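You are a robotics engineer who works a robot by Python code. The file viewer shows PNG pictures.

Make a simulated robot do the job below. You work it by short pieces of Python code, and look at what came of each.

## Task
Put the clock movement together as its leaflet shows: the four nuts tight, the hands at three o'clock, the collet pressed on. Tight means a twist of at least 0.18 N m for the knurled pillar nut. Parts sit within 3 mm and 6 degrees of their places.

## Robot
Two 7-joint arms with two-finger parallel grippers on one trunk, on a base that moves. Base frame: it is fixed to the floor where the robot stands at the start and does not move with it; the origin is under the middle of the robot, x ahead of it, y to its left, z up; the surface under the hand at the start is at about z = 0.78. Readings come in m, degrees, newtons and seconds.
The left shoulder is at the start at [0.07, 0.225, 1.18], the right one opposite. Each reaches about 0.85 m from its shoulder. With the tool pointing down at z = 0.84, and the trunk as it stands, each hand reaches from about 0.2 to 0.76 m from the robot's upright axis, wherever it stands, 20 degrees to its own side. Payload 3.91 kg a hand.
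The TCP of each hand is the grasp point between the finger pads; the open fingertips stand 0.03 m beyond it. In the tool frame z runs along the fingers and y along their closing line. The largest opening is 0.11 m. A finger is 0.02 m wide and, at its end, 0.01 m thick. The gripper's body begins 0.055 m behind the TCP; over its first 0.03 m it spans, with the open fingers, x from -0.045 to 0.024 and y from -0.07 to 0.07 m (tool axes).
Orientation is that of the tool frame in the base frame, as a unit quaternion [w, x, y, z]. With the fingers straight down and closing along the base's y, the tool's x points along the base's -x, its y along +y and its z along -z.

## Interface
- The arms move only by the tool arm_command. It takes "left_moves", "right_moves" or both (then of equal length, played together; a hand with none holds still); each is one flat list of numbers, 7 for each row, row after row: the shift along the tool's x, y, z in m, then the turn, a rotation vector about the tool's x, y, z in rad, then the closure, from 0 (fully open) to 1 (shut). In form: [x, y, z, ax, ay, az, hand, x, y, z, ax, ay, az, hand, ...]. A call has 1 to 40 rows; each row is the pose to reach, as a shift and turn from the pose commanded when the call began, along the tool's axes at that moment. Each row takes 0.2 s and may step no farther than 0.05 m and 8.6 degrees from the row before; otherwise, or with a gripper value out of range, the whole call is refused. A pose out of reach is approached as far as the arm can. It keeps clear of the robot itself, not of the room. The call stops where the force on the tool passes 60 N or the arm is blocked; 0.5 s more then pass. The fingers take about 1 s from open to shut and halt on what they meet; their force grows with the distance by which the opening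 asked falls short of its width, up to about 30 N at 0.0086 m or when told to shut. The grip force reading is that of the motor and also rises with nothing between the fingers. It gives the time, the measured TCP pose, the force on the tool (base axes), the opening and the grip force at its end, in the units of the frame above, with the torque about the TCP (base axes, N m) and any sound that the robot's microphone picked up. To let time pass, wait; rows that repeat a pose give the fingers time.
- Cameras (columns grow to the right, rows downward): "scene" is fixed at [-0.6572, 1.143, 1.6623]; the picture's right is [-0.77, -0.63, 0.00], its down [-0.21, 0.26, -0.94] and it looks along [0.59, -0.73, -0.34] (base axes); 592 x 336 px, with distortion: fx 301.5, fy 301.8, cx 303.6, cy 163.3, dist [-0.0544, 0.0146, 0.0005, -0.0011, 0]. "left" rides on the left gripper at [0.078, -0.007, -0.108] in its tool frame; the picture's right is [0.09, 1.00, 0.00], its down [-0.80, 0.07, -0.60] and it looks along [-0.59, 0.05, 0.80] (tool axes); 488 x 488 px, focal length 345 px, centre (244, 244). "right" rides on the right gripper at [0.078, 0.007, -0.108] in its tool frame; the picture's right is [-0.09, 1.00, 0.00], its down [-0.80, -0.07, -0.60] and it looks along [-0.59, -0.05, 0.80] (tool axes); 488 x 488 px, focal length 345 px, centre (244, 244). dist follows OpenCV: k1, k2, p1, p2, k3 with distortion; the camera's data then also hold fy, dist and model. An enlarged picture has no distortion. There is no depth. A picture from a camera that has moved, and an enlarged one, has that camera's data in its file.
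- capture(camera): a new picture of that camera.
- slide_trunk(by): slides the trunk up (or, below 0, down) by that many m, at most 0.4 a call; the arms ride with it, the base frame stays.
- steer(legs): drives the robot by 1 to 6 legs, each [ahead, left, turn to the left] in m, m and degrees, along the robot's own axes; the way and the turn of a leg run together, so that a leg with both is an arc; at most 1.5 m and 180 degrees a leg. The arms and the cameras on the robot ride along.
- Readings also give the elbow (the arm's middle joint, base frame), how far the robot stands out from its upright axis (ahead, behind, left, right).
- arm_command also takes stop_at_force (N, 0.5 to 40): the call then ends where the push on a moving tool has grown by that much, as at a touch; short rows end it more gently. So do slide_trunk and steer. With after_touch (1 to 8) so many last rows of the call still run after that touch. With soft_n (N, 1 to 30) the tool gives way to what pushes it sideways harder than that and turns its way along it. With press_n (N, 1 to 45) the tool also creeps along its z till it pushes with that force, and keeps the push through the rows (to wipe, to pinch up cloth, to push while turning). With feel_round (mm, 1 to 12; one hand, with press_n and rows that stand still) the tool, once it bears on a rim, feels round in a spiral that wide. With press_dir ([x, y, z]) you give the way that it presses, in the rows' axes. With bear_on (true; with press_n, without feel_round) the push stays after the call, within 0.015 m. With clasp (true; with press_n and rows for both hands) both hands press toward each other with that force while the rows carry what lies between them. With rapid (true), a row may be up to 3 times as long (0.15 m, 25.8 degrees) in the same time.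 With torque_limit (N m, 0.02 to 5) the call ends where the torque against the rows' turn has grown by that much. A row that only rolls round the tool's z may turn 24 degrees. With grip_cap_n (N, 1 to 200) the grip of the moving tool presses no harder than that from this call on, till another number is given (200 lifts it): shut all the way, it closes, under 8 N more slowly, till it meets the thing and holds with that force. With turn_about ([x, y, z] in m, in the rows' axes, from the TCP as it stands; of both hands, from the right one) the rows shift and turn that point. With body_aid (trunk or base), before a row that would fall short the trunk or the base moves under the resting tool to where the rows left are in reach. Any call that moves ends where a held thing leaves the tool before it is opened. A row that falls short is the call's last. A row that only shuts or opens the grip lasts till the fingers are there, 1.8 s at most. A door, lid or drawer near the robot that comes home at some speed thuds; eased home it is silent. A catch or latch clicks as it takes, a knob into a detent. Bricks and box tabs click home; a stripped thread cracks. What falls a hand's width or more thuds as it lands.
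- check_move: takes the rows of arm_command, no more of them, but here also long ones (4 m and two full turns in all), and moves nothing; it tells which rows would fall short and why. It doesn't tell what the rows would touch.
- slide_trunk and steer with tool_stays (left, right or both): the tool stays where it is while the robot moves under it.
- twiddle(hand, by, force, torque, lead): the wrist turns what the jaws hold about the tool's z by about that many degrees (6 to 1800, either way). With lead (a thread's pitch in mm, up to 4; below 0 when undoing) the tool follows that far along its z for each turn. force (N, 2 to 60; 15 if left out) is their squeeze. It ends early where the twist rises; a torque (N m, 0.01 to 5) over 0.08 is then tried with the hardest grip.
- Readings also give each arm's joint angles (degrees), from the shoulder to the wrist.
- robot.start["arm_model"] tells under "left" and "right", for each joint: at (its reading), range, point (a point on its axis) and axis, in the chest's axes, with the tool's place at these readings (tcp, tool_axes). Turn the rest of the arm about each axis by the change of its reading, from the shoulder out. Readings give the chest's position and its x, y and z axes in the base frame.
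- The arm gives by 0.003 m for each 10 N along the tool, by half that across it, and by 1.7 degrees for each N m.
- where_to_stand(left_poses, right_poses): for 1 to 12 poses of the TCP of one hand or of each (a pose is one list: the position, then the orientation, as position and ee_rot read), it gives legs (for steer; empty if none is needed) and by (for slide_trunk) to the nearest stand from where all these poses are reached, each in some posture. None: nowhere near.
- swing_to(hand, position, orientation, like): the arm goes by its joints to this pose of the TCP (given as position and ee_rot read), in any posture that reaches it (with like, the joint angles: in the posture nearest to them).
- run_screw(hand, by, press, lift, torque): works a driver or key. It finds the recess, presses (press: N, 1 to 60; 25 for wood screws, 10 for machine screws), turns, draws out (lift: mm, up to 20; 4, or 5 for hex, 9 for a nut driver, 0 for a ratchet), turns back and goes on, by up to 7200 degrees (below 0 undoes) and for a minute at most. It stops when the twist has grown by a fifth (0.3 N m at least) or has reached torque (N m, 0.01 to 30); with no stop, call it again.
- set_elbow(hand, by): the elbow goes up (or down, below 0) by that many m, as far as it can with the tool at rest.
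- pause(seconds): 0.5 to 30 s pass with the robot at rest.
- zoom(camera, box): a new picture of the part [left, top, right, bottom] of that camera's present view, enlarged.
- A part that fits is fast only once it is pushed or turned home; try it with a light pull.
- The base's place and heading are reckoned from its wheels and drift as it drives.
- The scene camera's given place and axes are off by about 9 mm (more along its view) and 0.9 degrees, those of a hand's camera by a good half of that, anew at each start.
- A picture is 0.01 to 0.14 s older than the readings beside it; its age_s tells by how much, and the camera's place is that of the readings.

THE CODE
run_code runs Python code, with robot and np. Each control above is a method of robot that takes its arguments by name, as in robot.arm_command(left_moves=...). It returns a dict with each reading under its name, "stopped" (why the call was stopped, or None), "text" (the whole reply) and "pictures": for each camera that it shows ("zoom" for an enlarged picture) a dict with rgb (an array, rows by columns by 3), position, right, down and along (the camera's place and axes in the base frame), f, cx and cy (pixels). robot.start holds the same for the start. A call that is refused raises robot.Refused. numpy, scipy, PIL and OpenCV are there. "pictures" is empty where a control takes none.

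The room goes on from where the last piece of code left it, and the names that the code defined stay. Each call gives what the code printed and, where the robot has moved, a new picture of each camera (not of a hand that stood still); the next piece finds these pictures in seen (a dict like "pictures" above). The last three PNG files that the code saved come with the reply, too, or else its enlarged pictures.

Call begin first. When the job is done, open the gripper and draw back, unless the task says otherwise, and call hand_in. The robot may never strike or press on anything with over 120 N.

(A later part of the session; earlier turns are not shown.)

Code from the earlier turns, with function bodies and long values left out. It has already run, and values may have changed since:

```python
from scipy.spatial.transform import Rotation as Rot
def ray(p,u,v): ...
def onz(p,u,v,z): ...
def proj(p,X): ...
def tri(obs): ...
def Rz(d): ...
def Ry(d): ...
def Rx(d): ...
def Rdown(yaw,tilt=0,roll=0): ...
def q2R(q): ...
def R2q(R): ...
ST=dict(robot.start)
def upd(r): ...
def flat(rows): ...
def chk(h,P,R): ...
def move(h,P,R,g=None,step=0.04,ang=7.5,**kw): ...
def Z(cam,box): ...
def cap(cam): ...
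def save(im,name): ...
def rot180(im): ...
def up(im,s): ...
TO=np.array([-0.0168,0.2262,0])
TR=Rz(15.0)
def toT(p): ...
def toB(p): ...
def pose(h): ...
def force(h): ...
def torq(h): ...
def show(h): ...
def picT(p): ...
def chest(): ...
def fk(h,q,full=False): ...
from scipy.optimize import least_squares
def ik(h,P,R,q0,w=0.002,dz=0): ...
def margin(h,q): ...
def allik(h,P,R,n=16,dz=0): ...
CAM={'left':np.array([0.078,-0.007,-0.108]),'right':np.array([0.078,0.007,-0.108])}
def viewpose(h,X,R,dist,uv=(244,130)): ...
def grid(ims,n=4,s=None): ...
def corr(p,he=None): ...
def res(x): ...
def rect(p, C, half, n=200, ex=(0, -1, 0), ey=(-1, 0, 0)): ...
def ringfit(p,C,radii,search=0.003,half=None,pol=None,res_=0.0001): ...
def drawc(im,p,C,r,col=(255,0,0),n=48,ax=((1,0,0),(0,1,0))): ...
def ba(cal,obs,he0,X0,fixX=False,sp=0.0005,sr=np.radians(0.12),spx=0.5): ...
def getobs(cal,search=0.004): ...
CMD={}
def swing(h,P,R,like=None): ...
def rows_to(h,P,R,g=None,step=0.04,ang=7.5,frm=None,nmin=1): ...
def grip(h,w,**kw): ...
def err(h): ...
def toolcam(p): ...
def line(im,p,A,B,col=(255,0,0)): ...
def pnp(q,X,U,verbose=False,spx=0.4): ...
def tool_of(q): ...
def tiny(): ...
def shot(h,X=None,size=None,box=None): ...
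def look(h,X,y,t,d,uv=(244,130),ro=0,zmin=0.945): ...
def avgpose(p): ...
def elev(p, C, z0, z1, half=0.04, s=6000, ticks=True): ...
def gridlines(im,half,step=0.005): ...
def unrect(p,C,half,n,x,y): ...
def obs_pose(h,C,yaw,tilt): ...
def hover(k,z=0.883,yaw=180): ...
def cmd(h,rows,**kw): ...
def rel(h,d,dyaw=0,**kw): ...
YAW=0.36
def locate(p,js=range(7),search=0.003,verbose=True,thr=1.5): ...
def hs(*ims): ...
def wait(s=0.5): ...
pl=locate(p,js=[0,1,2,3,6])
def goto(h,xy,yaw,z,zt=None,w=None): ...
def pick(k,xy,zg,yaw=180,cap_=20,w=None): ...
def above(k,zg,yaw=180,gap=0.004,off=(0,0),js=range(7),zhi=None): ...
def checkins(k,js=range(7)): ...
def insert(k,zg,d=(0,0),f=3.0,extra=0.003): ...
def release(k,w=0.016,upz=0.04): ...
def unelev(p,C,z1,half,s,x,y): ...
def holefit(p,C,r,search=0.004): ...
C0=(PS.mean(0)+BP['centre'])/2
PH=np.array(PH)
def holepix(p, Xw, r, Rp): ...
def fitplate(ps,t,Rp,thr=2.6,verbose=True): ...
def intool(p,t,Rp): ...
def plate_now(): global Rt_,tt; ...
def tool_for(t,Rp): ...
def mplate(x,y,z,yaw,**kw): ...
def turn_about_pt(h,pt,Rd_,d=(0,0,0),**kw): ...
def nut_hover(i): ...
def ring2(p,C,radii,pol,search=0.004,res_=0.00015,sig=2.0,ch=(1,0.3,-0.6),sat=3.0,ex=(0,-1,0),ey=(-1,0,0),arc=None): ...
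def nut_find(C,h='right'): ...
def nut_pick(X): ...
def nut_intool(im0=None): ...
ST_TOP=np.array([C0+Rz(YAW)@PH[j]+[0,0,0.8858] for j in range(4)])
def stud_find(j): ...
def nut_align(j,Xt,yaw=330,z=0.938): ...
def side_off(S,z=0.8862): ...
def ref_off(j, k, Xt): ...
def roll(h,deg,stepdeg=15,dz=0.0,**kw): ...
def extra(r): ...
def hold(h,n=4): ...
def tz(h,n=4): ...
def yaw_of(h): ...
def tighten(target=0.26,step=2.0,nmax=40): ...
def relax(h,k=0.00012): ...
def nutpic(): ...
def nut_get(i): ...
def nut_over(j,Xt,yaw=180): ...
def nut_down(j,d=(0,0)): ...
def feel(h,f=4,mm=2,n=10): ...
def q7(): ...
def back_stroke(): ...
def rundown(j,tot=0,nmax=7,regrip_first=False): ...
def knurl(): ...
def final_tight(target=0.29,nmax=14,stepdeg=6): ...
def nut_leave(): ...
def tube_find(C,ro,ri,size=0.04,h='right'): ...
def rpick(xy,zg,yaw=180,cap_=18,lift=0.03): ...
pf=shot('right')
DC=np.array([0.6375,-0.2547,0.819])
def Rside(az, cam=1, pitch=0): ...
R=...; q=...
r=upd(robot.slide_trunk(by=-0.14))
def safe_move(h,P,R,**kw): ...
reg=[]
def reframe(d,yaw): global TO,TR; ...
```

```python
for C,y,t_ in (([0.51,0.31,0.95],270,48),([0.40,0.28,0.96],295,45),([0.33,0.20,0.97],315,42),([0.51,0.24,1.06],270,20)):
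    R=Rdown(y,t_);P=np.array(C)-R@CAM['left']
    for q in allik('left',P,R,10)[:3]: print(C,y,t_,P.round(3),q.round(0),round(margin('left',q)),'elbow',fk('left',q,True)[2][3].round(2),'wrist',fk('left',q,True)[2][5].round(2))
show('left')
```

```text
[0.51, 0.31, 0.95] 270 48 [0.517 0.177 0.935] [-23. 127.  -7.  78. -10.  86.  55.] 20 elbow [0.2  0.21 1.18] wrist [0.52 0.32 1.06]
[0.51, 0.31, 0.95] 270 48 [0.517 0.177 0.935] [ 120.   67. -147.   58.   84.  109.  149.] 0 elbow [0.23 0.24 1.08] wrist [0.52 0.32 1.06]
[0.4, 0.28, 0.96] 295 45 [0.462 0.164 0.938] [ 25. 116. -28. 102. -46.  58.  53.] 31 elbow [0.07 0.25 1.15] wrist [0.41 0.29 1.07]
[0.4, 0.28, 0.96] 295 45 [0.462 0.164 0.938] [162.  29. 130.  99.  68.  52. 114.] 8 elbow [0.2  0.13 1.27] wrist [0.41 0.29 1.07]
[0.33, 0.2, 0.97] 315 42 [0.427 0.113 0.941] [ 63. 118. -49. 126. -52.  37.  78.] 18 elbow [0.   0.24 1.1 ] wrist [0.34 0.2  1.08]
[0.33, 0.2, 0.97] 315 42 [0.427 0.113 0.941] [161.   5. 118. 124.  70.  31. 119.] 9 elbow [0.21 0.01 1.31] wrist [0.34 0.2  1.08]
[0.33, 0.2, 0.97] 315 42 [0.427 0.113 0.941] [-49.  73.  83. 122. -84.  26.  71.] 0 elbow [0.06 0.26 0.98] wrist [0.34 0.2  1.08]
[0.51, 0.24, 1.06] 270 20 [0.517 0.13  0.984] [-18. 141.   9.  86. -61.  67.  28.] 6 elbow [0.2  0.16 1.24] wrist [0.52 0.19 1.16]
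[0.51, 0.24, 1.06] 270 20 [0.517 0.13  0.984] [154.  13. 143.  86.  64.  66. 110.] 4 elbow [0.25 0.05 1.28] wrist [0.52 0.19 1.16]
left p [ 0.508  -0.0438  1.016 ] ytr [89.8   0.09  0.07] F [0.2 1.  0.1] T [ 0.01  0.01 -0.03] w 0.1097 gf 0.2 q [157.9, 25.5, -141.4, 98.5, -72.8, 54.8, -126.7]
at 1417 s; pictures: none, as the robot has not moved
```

```python
def trunk(by):
    r=upd(robot.slide_trunk(by=by,stop_at_force=10)); 
    if r['stopped']: print('TRUNK STOPPED',r['stopped'])
    wait(0.7)
    for h in('left','right'): CMD[h]=pose(h)
    return r
trunk(0.16); show('left'); show('right')
RL=Rdown(270,48); PL=np.array([0.517,0.177,0.935+0.17])
q,e,a=ik('left',PL,RL,np.array([-23,127,-7,78,-10,86,55.])); print(q,e,a); assert e<0.002
swing('left',PL,RL,q); show('left')
RD=Rside(90,-1); PRr=np.array([0.60,-0.47,0.87+0.17])
q,e,a=ik('right',PRr,RD,np.array([64,44,-78,58,-32,75,-49.])); print(q,e,a); assert e<0.002
swing('right',PRr,RD,q); print(pose('right'),ST['right_joint angles'],toT(ST['right_elbow']))
```

```text
left p [ 0.5076 -0.0438  1.175 ] ytr [89.8   0.09  0.07] F [ 0.1 -0.5  0. ] T [-0.04  0.03  0.03] w 0.1097 gf 0.1 q [157.8, 25.7, -141.3, 98.5, -73.1, 54.7, -126.8]
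right p [ 0.4873 -0.5532  1.1605] ytr [89.55 -0.05  0.25] F [ 0.4  0.9 -0.8] T [ 0.02 -0.04  0.01] w 0.1101 gf 0.1 q [159.6, 39.1, -144.3, 100.4, -84.1, 46.5, 38.5]
[-21.3483 127.3577  -8.6503  78.2414  -4.264   87.2817  60.645 ] 5.889360762329091e-06 0.004422144167302793
left p [0.5178 0.1767 1.1052] ytr [-89.76  48.07  -0.19] F [0.1 0.2 0.4] T [-0.03 -0.    0.02] w 0.1097 gf 0.1 q [-21.3, 127.2, -5.3, 78.8, -21.1, 86.4, 47.2]
[ 66.5439  58.406  -72.5631  72.9881 -35.2249  74.0385 -42.6406] 2.894573590478437e-06 0.001771292299495467
(array([ 0.6001, -0.4707,  1.0388]), array([[ 1.    , -0.0046, -0.0008],
       [ 0.0008, -0.0022,  1.    ],
       [-0.0046, -1.    , -0.0022]])) [66.7, 59.4, -74.0, 74.0, -32.4, 74.3, -40.8] [ 0.2604 -0.7261  1.1242]
at 1440 s; pictures: scene, right, left
```

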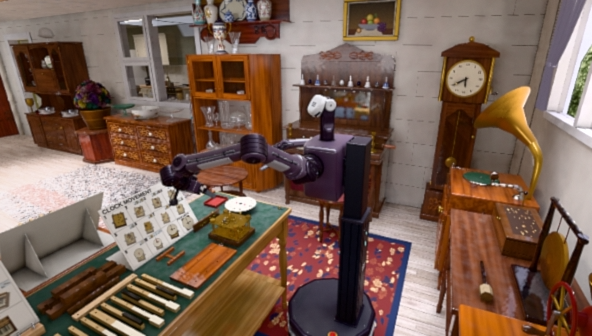

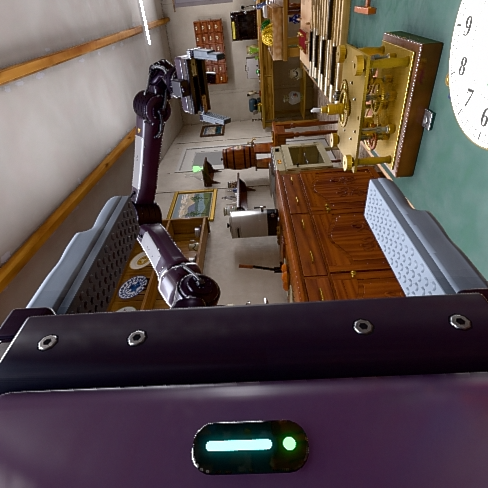

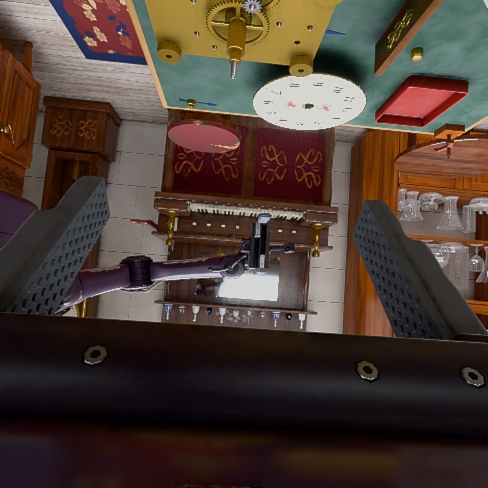

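```python
grip('right',0.022)
trunk(-0.16); show('left'); print(pose('right')[0],force('right'),force('left'))
swing('right',[0.62,-0.47,0.86],RD); swing('left',[0.517,0.177,0.935],RL); wait(0.6)
q=shot('left',[0.51,0,0.87],0.2); save(elev(q,C0,0.79,0.945,0.1,s=6000),'a.png')
safe_move('right',[0.6375,-0.46,0.818],RD,step=0.01); wait(0.7)
p=shot('right',DC,0.22); dd1=p; save(elev(p,DC,0.76,0.85,0.11,s=5000),'b.png')
```

```text
left p [0.5172 0.1761 0.9464] ytr [-89.62  48.24  -0.28] F [-1.2  0.3 -0.6] T [ 0.03 -0.02 -0.03] w 0.1097 gf 0.1 q [-21.5, 127.1, -5.6, 79.0, -20.0, 86.2, 47.9]
[ 0.6001 -0.4702  0.8798] [ 0.4826 -0.1307  0.    ] [-1.1583  0.3136 -0.6   ]
at 1459 s; pictures: scene, right, left, a.png, b.png
```

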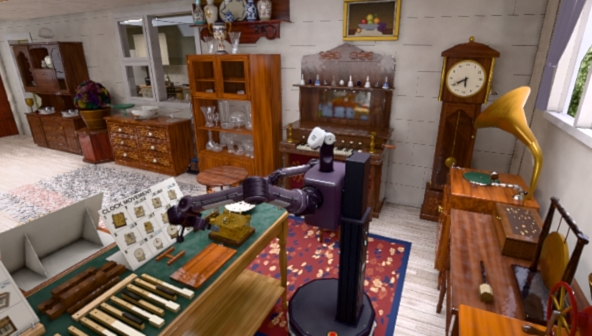

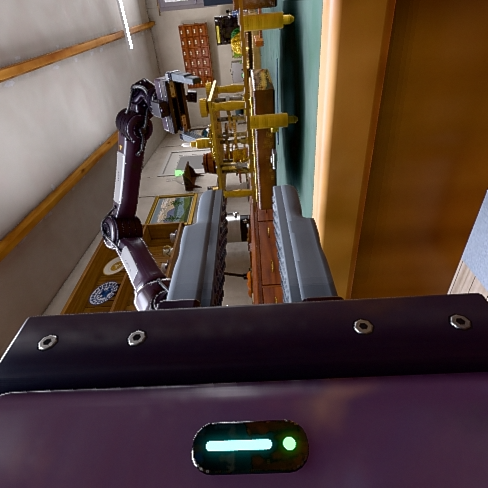

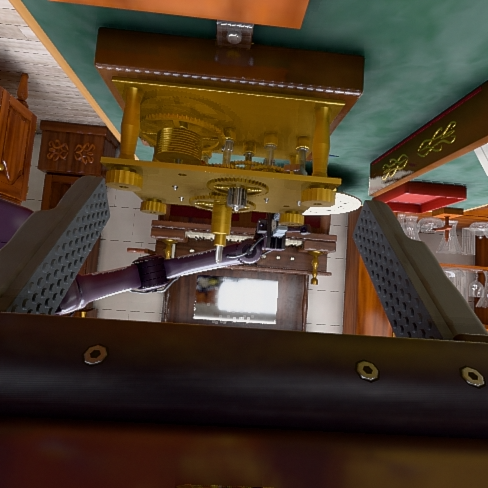

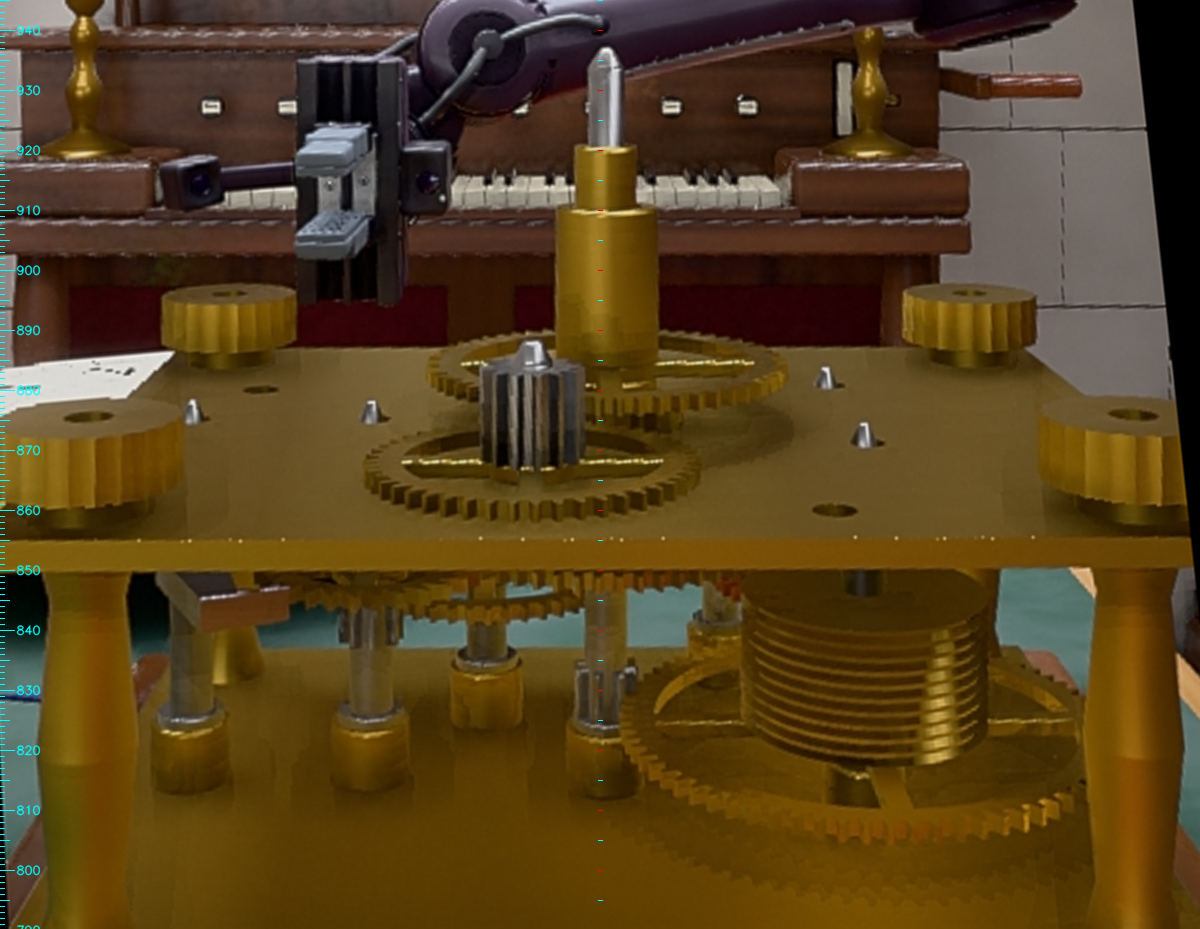

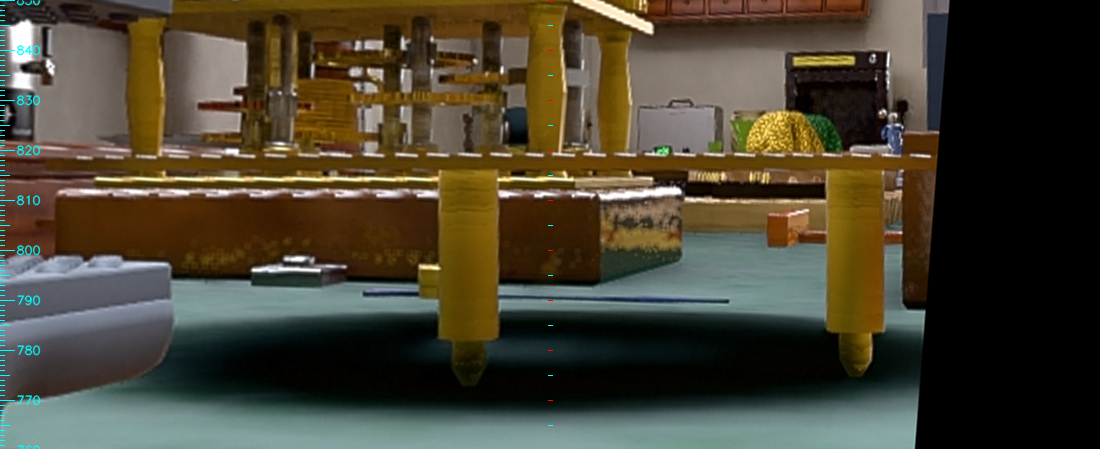

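```python
FT=PH[11:14].copy()
for f_ in FT: print(proj(dd1,DC+Rz(1.55)@f_+[0,0,-0.039]),end=' ')
print([unelev(dd1,DC,0.85,0.11,5000,x,y)[1:] for x,y in((469,386),(856,376))])
r=safe_move('right',[0.6385,-0.39,0.8175],RD,step=0.008,stop_at_force=3); wait(0.6); print(pose('right')[0],force('right'))
p=shot('right',pose('right')[0]+[0,0.03,0],0.08); e1=elev(p,pose('right')[0]+[0,0.03,0],0.785,0.85,0.04,s=6000)
r=safe_move('right',[0.6385,-0.3475,0.8175],RD,step=0.002,stop_at_force=3); wait(0.6); print(pose('right')[0],force('right'))
p=shot('right',pose('right')[0]+[0,0.02,0],0.08); e2=elev(p,pose('right')[0]+[0,0.03,0],0.785,0.85,0.04,s=6000)
save(hs(e1,e2),'a.png')
```

```text
[347.0154 229.6321] [339.5087  34.6654] [320.98   232.9339] [(np.float64(348.26161514824975), np.float64(234.0984817488923)), (np.float64(340.63108693538146), np.float64(36.9780428173367))]
[ 0.6387 -0.3889  0.8175] [-0.6415  0.6917 -0.2   ]
[ 0.6384 -0.3466  0.8171] [-0.5429 -0.4746  0.1   ]
at 1469 s; pictures: scene, right, a.png
```

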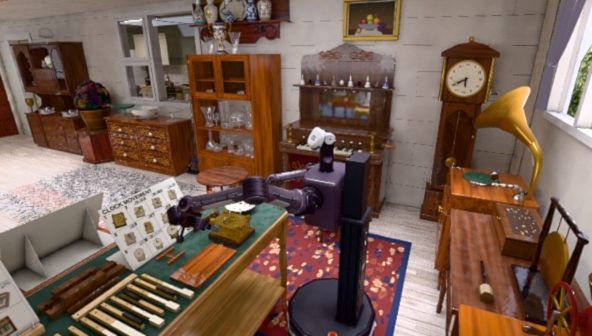

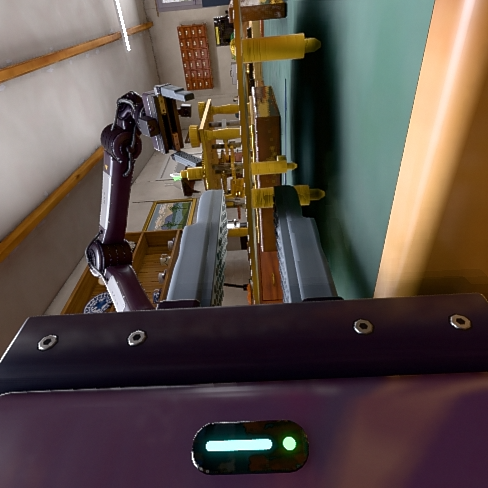

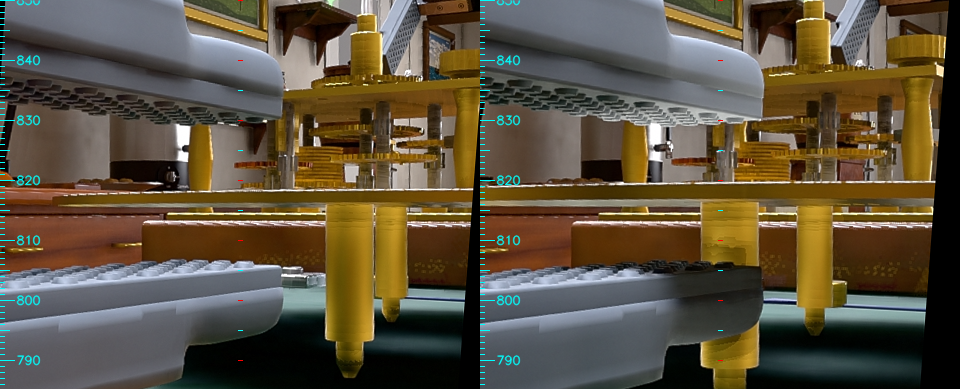

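```python
grip('right',0.0,grip_cap_n=200); wait(0.8); print(pose('right')[0],force('right'),torq('right'),ST['right_width'],ST['right_grasp_force'])
g0=shot('right',box=[130,0,370,240])
for i in range(4):
    rel('right',[0,0,0.003],step=0.001); wait(0.7); print(pose('right')[0],force('right').round(1),torq('right').round(2),ST['right_width'],err('right'))
g1=shot('right',box=[130,0,370,240])
q=shot('left',DC,0.22)
save(hs(g0['rgb'],g1['rgb'],rot180(q['rgb'])),'a.png')
```

```text
[ 0.6395 -0.3481  0.8182] [ 0.0101 -0.7279 -0.5   ] [0.0105 0.0386 0.02  ] 0.0019 30.0
[ 0.6386 -0.3475  0.8186] [-0.3  0.1 -1.7] [-0.29 -0.   -0.01] 0.0019 (array([ 0.1, -0. , -1.9]), array([-0.48,  0.06, -0.04]))
[ 0.6375 -0.347   0.8231] [-0.6 -0.2 -3.5] [-0.31 -0.02 -0.03] 0.0019 (array([-1. ,  0.5, -0.4]), array([-0.48,  0.06, -0.04]))
[ 0.6381 -0.345   0.825 ] [ 0.8 -0.3 -2.4] [-0.28 -0.01 -0.01] 0.0019 (array([-0.4,  2.5, -1.5]), array([-0.48,  0.06, -0.04]))
[ 0.6368 -0.3474  0.8285] [ 0.4  0.2 -3.3] [-0.28  0.01 -0.01] 0.0019 (array([-1.7,  0.1, -1. ]), array([-0.48,  0.06, -0.04]))
at 1478 s; pictures: scene, right, a.png
```

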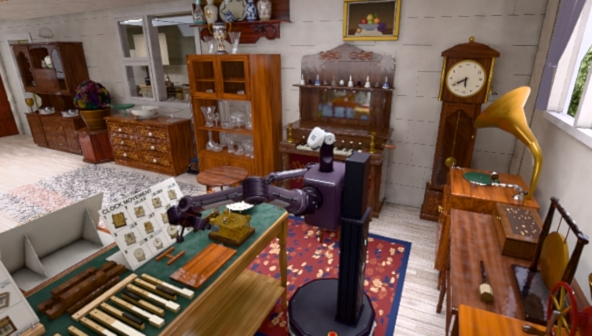

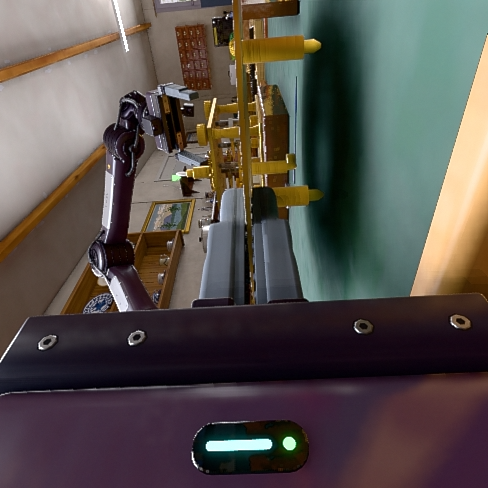

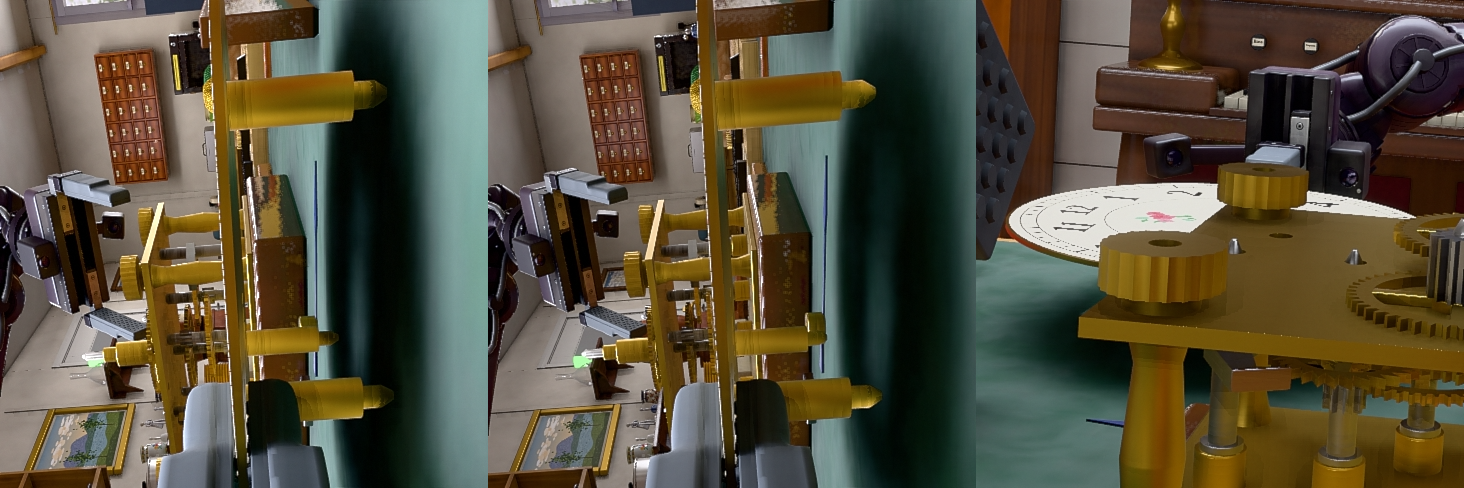

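```python
P,R=CMD['right']
dial_t=R.T@(np.array([0.6378,-0.2550,0.819+0.012])-P)   # dial face centre in the tool
safe_move('right',[P[0],P[1],0.99],R,step=0.008,stop_at_force=6)
RD2=Rx(0.65)@Rz(-1.2)@RD
Pd=np.array([C0[0],C0[1],0.9915])-RD2@dial_t; print(Pd)
safe_move('right',Pd,RD2,step=0.008,ang=1); wait(0.8); print(pose('right')[0],force('right'))
FW=np.array([C0+Rz(YAW)@f_+[0,0,0.8752] for f_ in FT]); print(FW)
q=shot('left',[0.51,0,0.93],0.22); save(elev(q,C0,0.86,1.01,0.11,s=5000),'a.png')
p=shot('right',[0.51,0,0.93],0.22); save(elev(p,C0,0.86,1.01,0.11,s=5000),'b.png')
```

```text
[ 0.5085 -0.0908  0.989 ]
[ 0.5097 -0.0915  0.9901] [ 0.736   0.4223 -3.4   ]
[[ 0.5104 -0.0523  0.8752]
 [ 0.5721 -0.0238  0.8752]
 [ 0.4794  0.0537  0.8752]]
at 1493 s; pictures: scene, right, a.png, b.png
```

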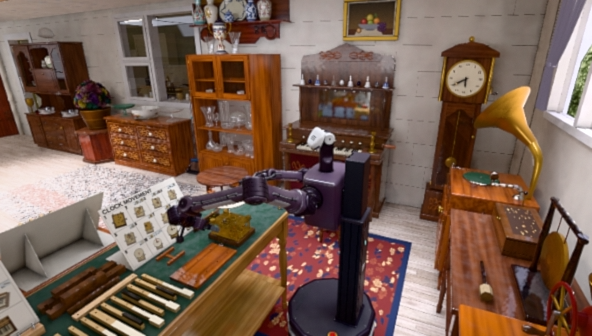

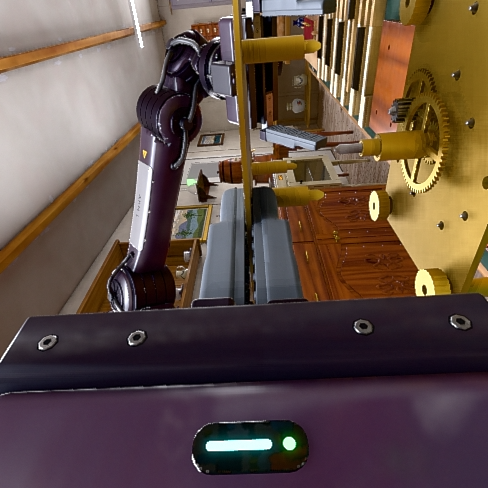

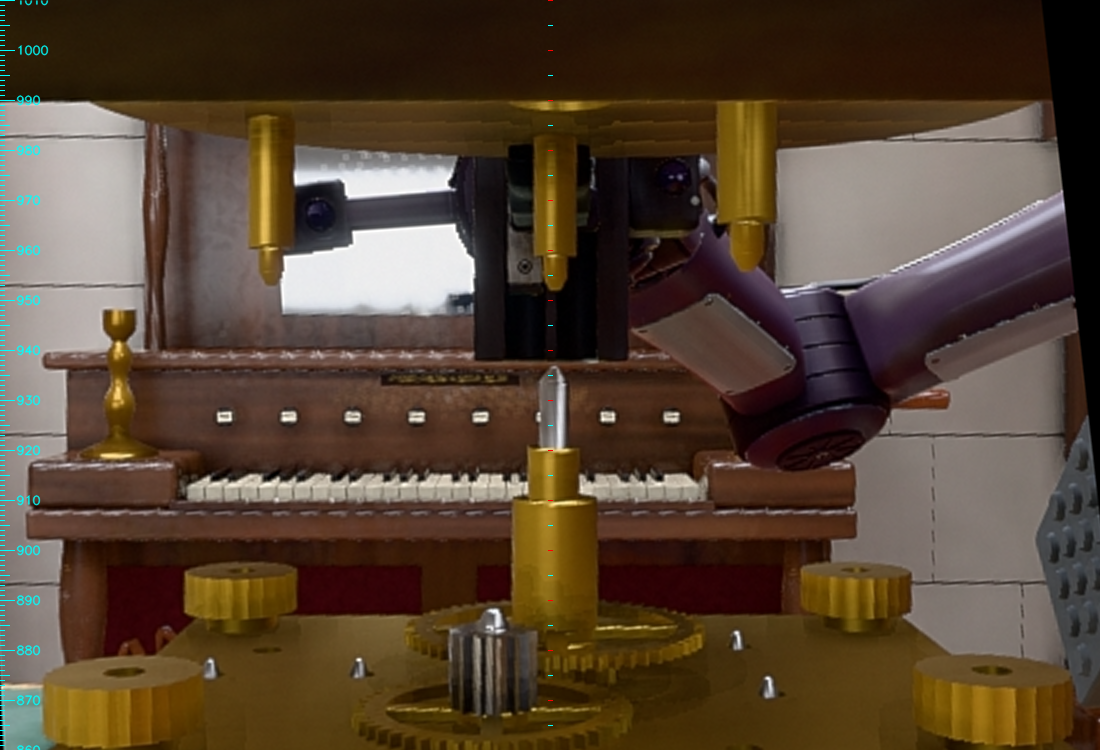

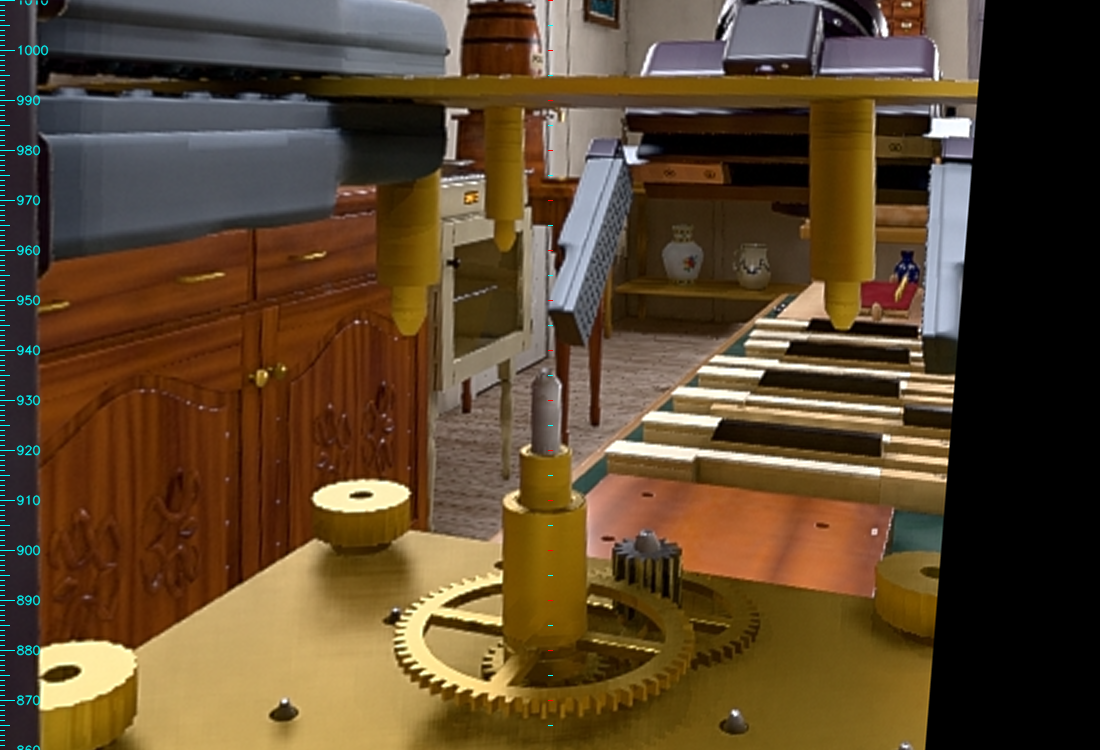

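```python
def T2(l,r_): return tri([unelev(q,C0,1.01,0.11,5000,*l),unelev(p,C0,1.01,0.11,5000,*r_)])
tips=[]
for l,r_ in(((555,291),(408,336)),((271,286),(843,330)),((747,270),(504,251))):
    X,e=T2(l,r_); tips.append(X); print(X,e)
A,e=T2((554,366),(546,369)); print('arbor',A,e)
print('nut2',T2((992,670),(361,495)),ST_TOP[2],'nut3',T2((856,570),(63,672)),ST_TOP[3])
tips=np.array(tips); Rf,_=Rot.align_vectors(tips-tips.mean(0),FT-FT.mean(0)); c=tips.mean(0)-Rf.apply(FT.mean(0))
print('centre',c,'rel arbor',(c-A)*1000,'ypr',Rf.as_euler('ZYX',degrees=True),'res',(tips-c-Rf.apply(FT))*1000)
```

```text
[ 0.5079 -0.0544  0.9526] [array([ 0.1, -0.3]), array([-0.5,  0.2])]
[ 0.5707 -0.03    0.9534] [array([-0.3, -0.1]), array([-0.2, -0.6])]
[0.4776 0.0525 0.9538] [array([ 0.4, -1.6]), array([-1. ,  0.2])]
arbor [0.5091 0.0009 0.9366] [array([ 0.4, -0.5]), array([-0.5,  0.3])]
nut2 (array([0.4365, 0.0521, 0.8872]), [array([ 0.5, -0.5]), array([-0.4,  0.2])]) [0.4374 0.0533 0.8858] nut3 (array([ 0.4369, -0.0517,  0.887 ]), [array([-0. ,  0.1]), array([ 0.1, -0. ])]) [ 0.4381 -0.0507  0.8858]
centre [ 0.5081 -0.0012  0.9533] rel arbor [-1.0131 -2.0349 16.7783] ypr [-1.1185 -0.3836  0.7851] res [[ 0.5781  0.7403  0.0141]
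 [ 0.8845 -1.6905 -0.0168]
 [-1.4626  0.9502  0.0027]]
at 1493 s; pictures: none, as the robot has not moved
```

```python
L_=[(555,291),(271,286),(747,270)];R_=[(408,336),(843,330),(504,251)]
ob=[(j,unelev(q,C0,1.01,0.11,5000,*L_[j])) for j in range(3)]+[(j,unelev(p,C0,1.01,0.11,5000,*R_[j])) for j in range(3)]
f=lambda x:np.concatenate([proj(o[0],x[:3]+Rot.from_euler('ZYX',x[3:],degrees=True).apply(FT[j]))-o[1:] for j,o in ob])
s=least_squares(f,np.r_[c,0,0,0],x_scale=[1e-3]*3+[1]*3); print(s.x,s.fun.round(1))
dxy=(np.array([A[0],A[1],0])-s.x[:3])*[1,1,0]; print('shift',dxy*1000)
Rfix=Rz(YAW)@Rot.from_euler('ZYX',s.x[3:],degrees=True).as_matrix().T; print(np.degrees(Rot.from_matrix(Rfix).as_rotvec()))
```

```text
[ 0.5077 -0.0004  0.9533  0.0525  0.0881  0.8281] [ 0.5 -0.4 -0.4 -1.   0.8 -0.8 -0.3 -0.3 -0.7  0.4 -1.4  0.7]
shift [ 1.3623  1.2459 -0.    ]
[-0.8277 -0.0911  0.3082]
at 1493 s; pictures: none, as the robot has not moved
```

```python
turn_about_pt('right',s.x[:3],Rz(0.3)@Rx(-0.75),dxy); wait(0.6)
r=rel('right',[0,0,-0.055],step=0.004,stop_at_force=2.5); wait(0.5)
if not r['stopped']: r=rel('right',[0,0,-0.019],step=0.0015,stop_at_force=2.5)
wait(0.8); print(pose('right')[0],force('right'))
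def feet_view():
    t=[]
    for h,j in (('left',2),('left',1),('right',0),('right',2)):
        p=shot(h,FW[j]+[0,0,0.008],0.04); t.append(elev(p,FW[j],0.866,0.896,0.015,s=13000))
    save(hs(*t),'a.png')
feet_view()
```

```text
[ 0.509  -0.0895  0.9164] [-0.2192 -0.0443 -3.5   ]
at 1502 s; pictures: scene, right, a.png
```

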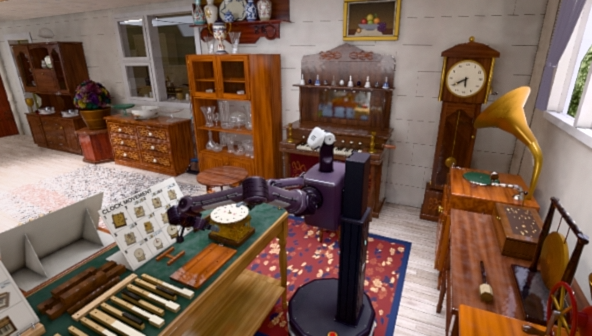

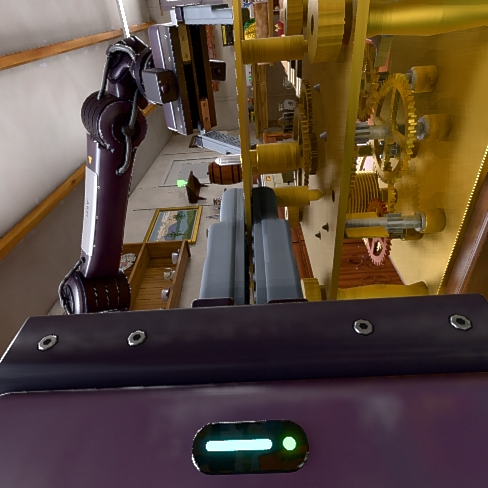

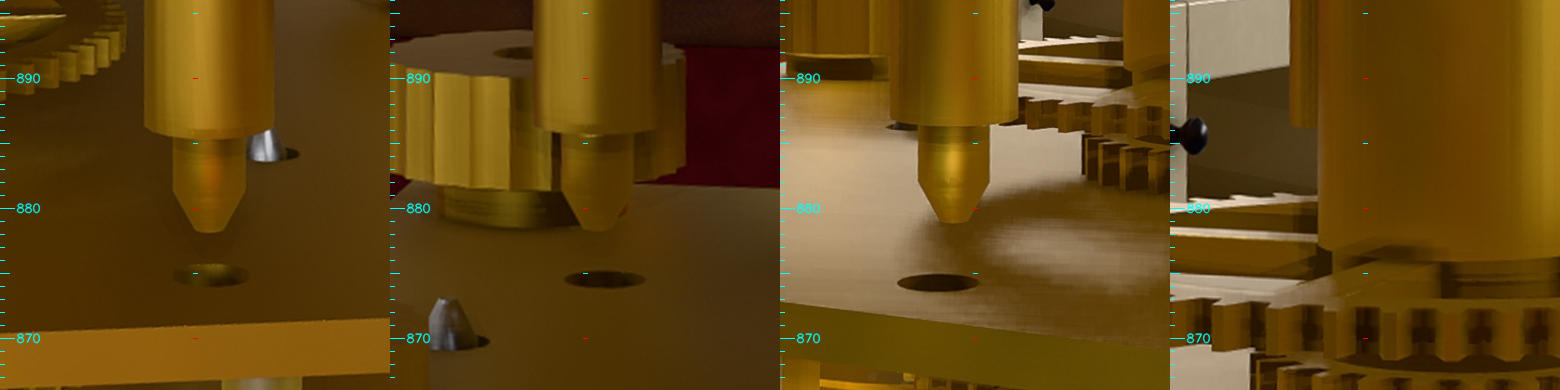

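```python
rel('right',[-0.0003,-0.0013,-0.002],step=0.001); wait(1.0); print(pose('right')[0],force('right')); feet_view()
```

```text
[ 0.5091 -0.0897  0.9126] [ 0.2192  0.0443 -4.6   ]
at 1504 s; pictures: scene, a.png
```

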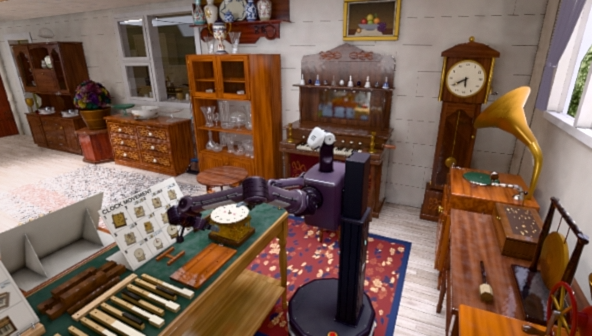

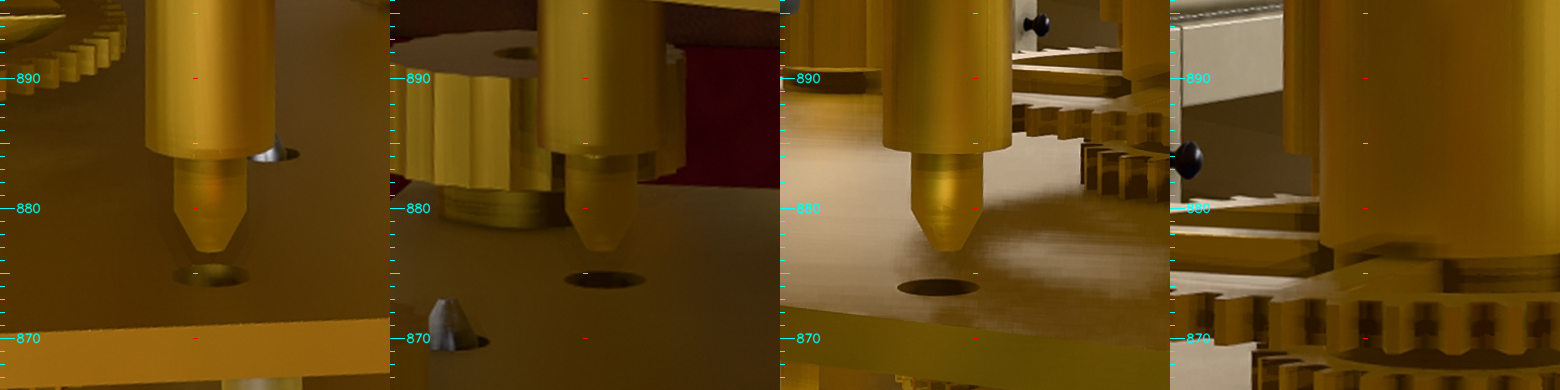

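```python
rel('right',[-0.0001,-0.0007,0]); wait(0.6); z0=CMD['right'][0][2]
r=rel('right',[0,0,-0.013],step=0.0005,stop_at_force=4); wait(0.8); print(pose('right')[0],force('right'),torq('right'),'went',(z0-CMD['right'][0][2])*1000); feet_view()
```

```text
STOPPED: stopped in row 27 (right hand): the force on the tool changed by as much as was asked; the commanded pose now lies on the row's line, as far along as the tool g
[ 0.5107 -0.0913  0.903 ] [ 1.1684 -1.0416 -0.6   ] [-0.1798 -0.0135  0.    ] went 11.230642909136112
at 1511 s; pictures: scene, right, a.png
```

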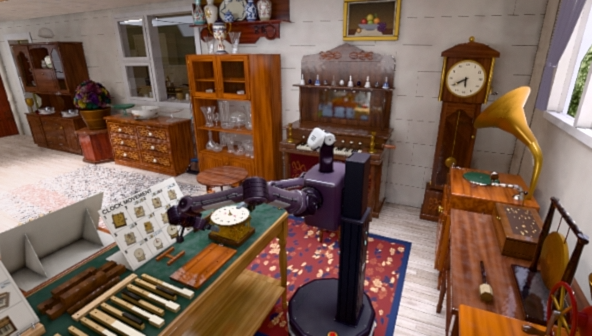

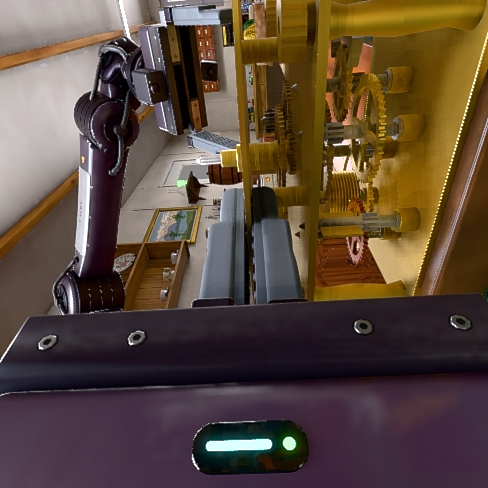

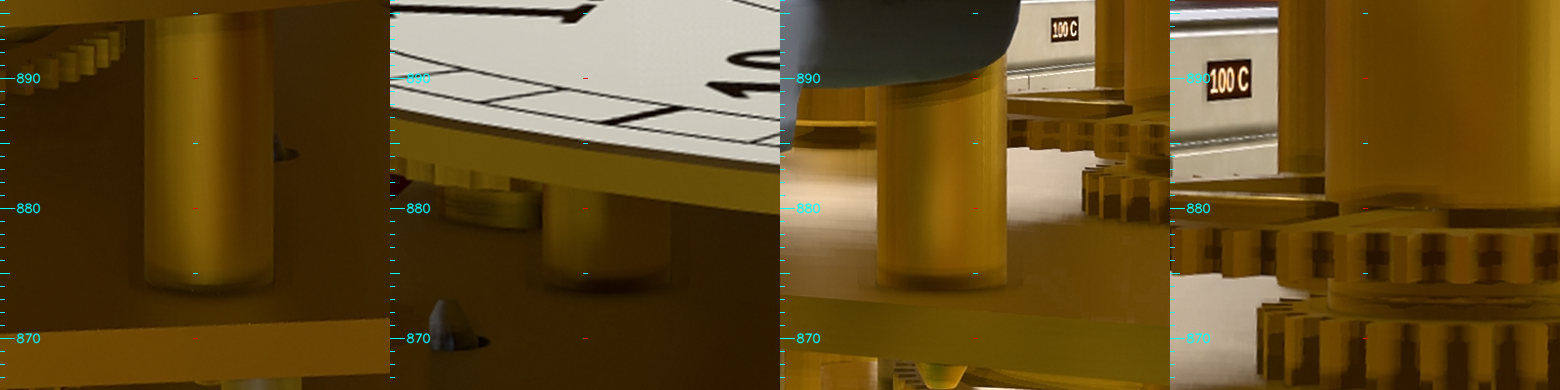

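```python
grip('right',0.015); wait(0.7); print(force('right'),ST['right_width'])
rel('right',[0,-0.045,0],step=0.003,stop_at_force=3); rel('right',[0,-0.04,0],step=0.008,stop_at_force=3); wait(0.6)
p=shot('right',[0.51,0,0.88],0.23); save(elev(p,C0,0.80,0.945,0.115,s=5000),'a.png')
q=shot('left',[0.51,0,0.89],0.23); save(elev(q,C0,0.83,0.945,0.115,s=5000),'b.png'); print(pose('right')[0])
```

```text
[0.1366 2.035  0.2   ] 0.0149
[ 0.5099 -0.1762  0.903 ]
at 1519 s; pictures: scene, right, a.png, b.png
```

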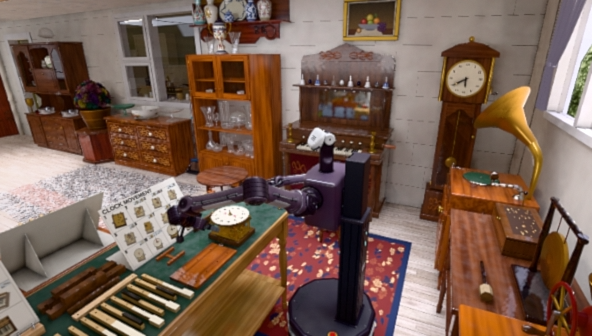

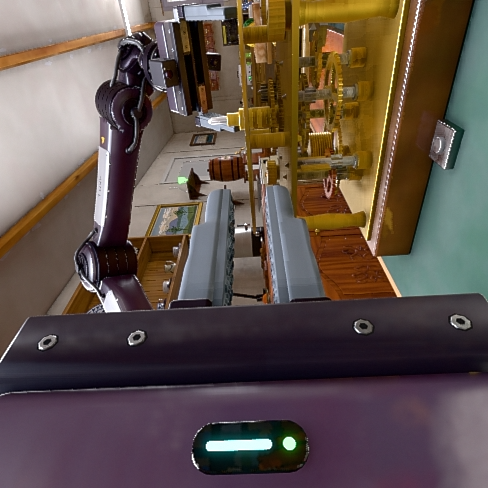

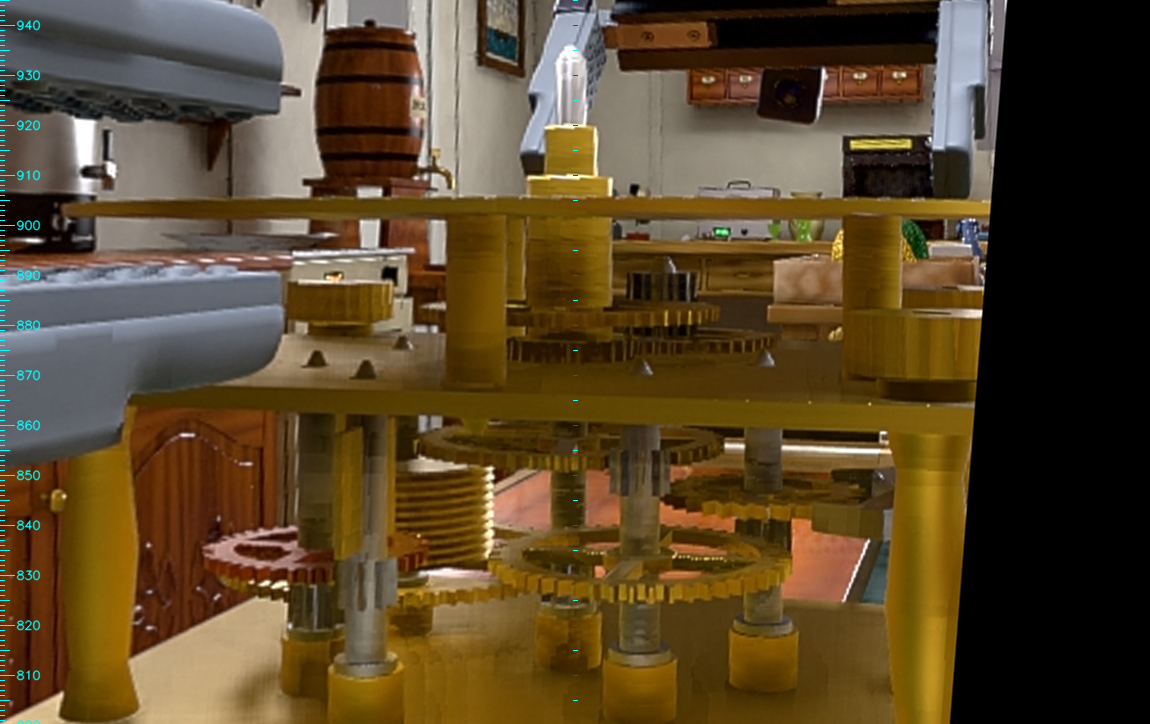

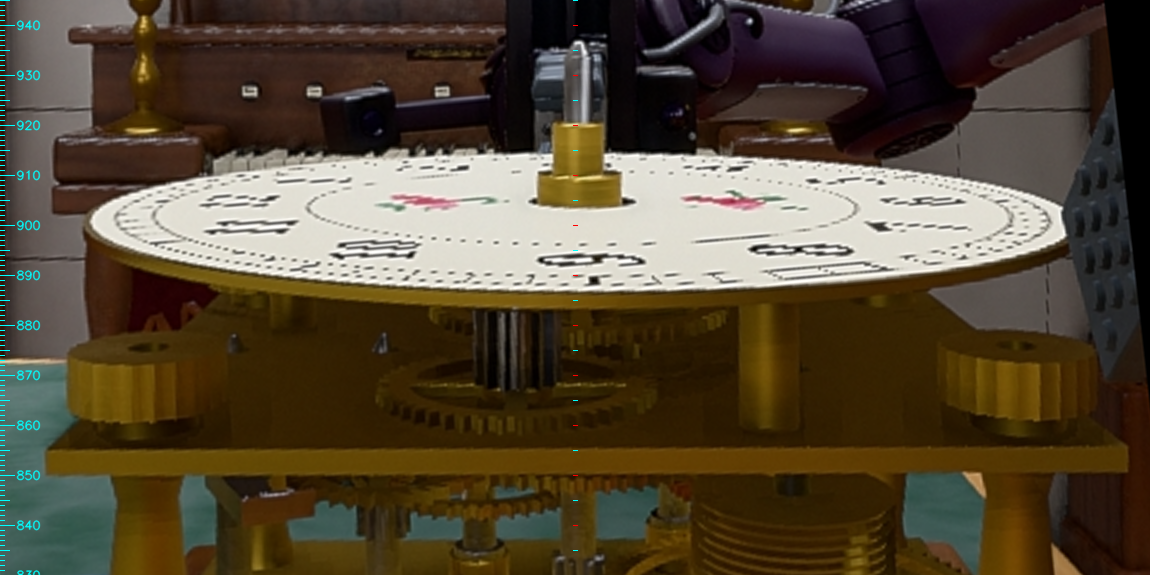

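```python
safe_move('right',[0.50,-0.30,1.02],CMD['right'][1],step=0.02)
CL=onz(pf,305,226,0.793); MH=onz(pf,400,80,0.788); print('collet',CL,'minute hub',MH,'tip',onz(pf,354,154,0.781)); print('shoulder',fk('right',ST['right_joint angles'],True)[2][1],chest()[0])
for sh in ([0.02,0.17,0.08],[0.02,0.17,0.14],[0.02,0.13,0.1]):
    sh=np.array(sh); print(sh)
    for nm,P,y in (('collet',[CL[0],CL[1],0.813],180),('collet up',[CL[0],CL[1],0.90],180),('minute',[MH[0],MH[1],0.812],180),('hour',[0.428,-0.354,0.812],180),('dial',[C0[0],C0[1],0.94],90),('dial up',[C0[0],C0[1],1.0],180)):
        q,e,a=ik('right',np.array(P)-sh,Rdown(y),np.array([110,20,-122,85,-60,25,-15. if y==180 else 75])); print('  ',nm,q.round(0),round(e,4),round(a,1))
```

```text
collet [ 0.7559 -0.1435  0.793 ] minute hub [ 0.5712 -0.1218  0.788 ] tip [ 0.6545 -0.1246  0.781 ]
shoulder [ 0.1073 -0.4786  1.0287] [ 0.0417 -0.251   1.0327]
[0.02 0.17 0.08]
   collet [  92.  -14. -147.   20.  -56.   51.  -38.] 0.0142 5.4
   collet up [ 103.  -13. -147.   25.  -62.   57.  -40.] 0.0137 5.6
   minute [ 107.   10. -121.   83.  -64.   19.  -17.] 0.0 0.0
   hour [ 111.   65. -121.  125.  -75.    0.  -33.] 0.0 0.0
   dial [ 126.   -7. -117.   84.  -63.   39.   92.] 0.0 0.0
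   dial up [ 135.   -8. -118.   82.  -62.   49.    1.] 0.0 0.0
[0.02 0.17 0.14]
   collet [  85.  -14. -147.   17.  -51.   47.  -36.] 0.0177 6.4
   collet up [  96.  -14. -147.   22.  -58.   53.  -39.] 0.0135 5.3
   minute [  96.    9. -118.   78.  -64.   12.  -21.] 0.0 0.0
   hour [  94.   65. -114.  120.  -71.   -9.  -37.] 0.0 0.0
   dial [ 117.   -7. -116.   83.  -63.   30.   91.] 0.0 0.0
   dial up [ 127.   -7. -117.   84.  -62.   39.    2.] 0.0 0.0
[0.02 0.13 0.1 ]
   collet [  90.  -17. -147.   19.  -53.   49.  -33.] 0.0195 7.2
   collet up [ 100.  -17. -147.   23.  -58.   56.  -34.] 0.0172 6.8
   minute [ 102.    3. -120.   76.  -64.   19.  -16.] 0.0 0.0
   hour [ 106.   57. -121.  125.  -71.   -2.  -25.] 0.0 0.0
   dial [ 123.  -15. -117.   75.  -63.   39.   92.] 0.0 0.0
   dial up [ 132.  -15. -118.   75.  -61.   49.    2.] 0.0 0.0
at 1521 s; pictures: scene, right
```

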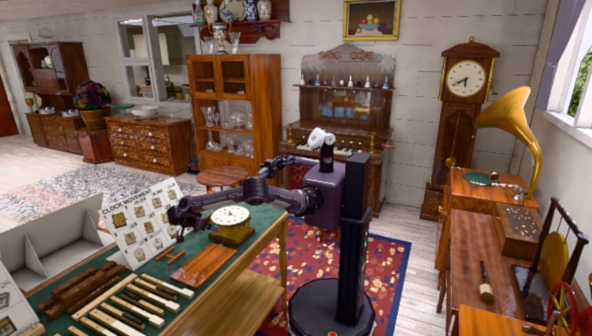

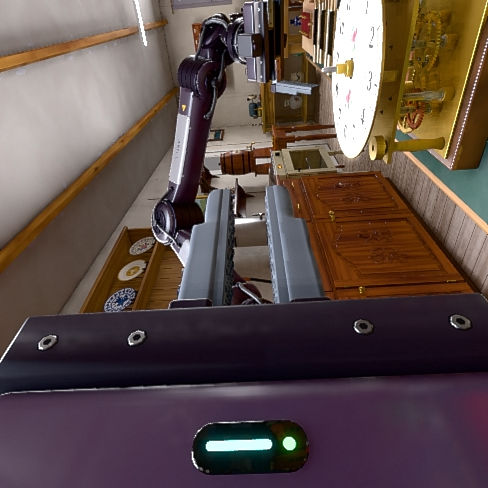

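```python
show('left');show('right')
```

```text
left p [0.5171 0.175  0.9341] ytr [-89.7   48.13  -0.31] F [ 1.   0.5 -0.2] T [ 0.    0.01 -0.01] w 0.1097 gf 0.0 q [-22.5, 126.6, -5.4, 79.1, -19.6, 85.4, 47.6]
right p [ 0.5002 -0.2993  1.0193] ytr [178.91   0.09 -89.93] F [-0.6  0.5 -1. ] T [ 0.   -0.02 -0.04] w 0.0149 gf 0.0 q [56.1, 61.4, -49.0, 115.3, -23.8, 38.9, -12.4]
at 1521 s; pictures: none, as the robot has not moved
```

```python
print(ST['chest position'],chest()[0])
```

```text
[0.09, -0.0035, 1.0327] [ 0.0417 -0.251   1.0327]
at 1521 s; pictures: none, as the robot has not moved
```

```python
ps=robot.capture('scene')['pictures']['scene']
pl=shot('left');pr=shot('right')
save(hs(pl['rgb'],pr['rgb']),'a.png'); save(up(ps['rgb'],2),'b.png')
```

```text
Traceback (most recent call last):
  File "code139", line 1, in <module>
    ps=robot.capture('scene')['pictures']['scene']
       ~~~~~~~~~~~~~^^^^^^^^^
TypeError: Robot.__getattr__.<locals>.call() takes 0 positional arguments but 1 was given
at 1521 s; pictures: none, as the robot has not moved
```

```python
ps=robot.capture(camera='scene')['pictures']['scene']
pl=shot('left');pr=shot('right')
save(hs(pl['rgb'],pr['rgb']),'a.png'); save(up(ps['rgb'],2),'b.png')
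```

```text
at 1521 s; pictures: a.png, b.png
```

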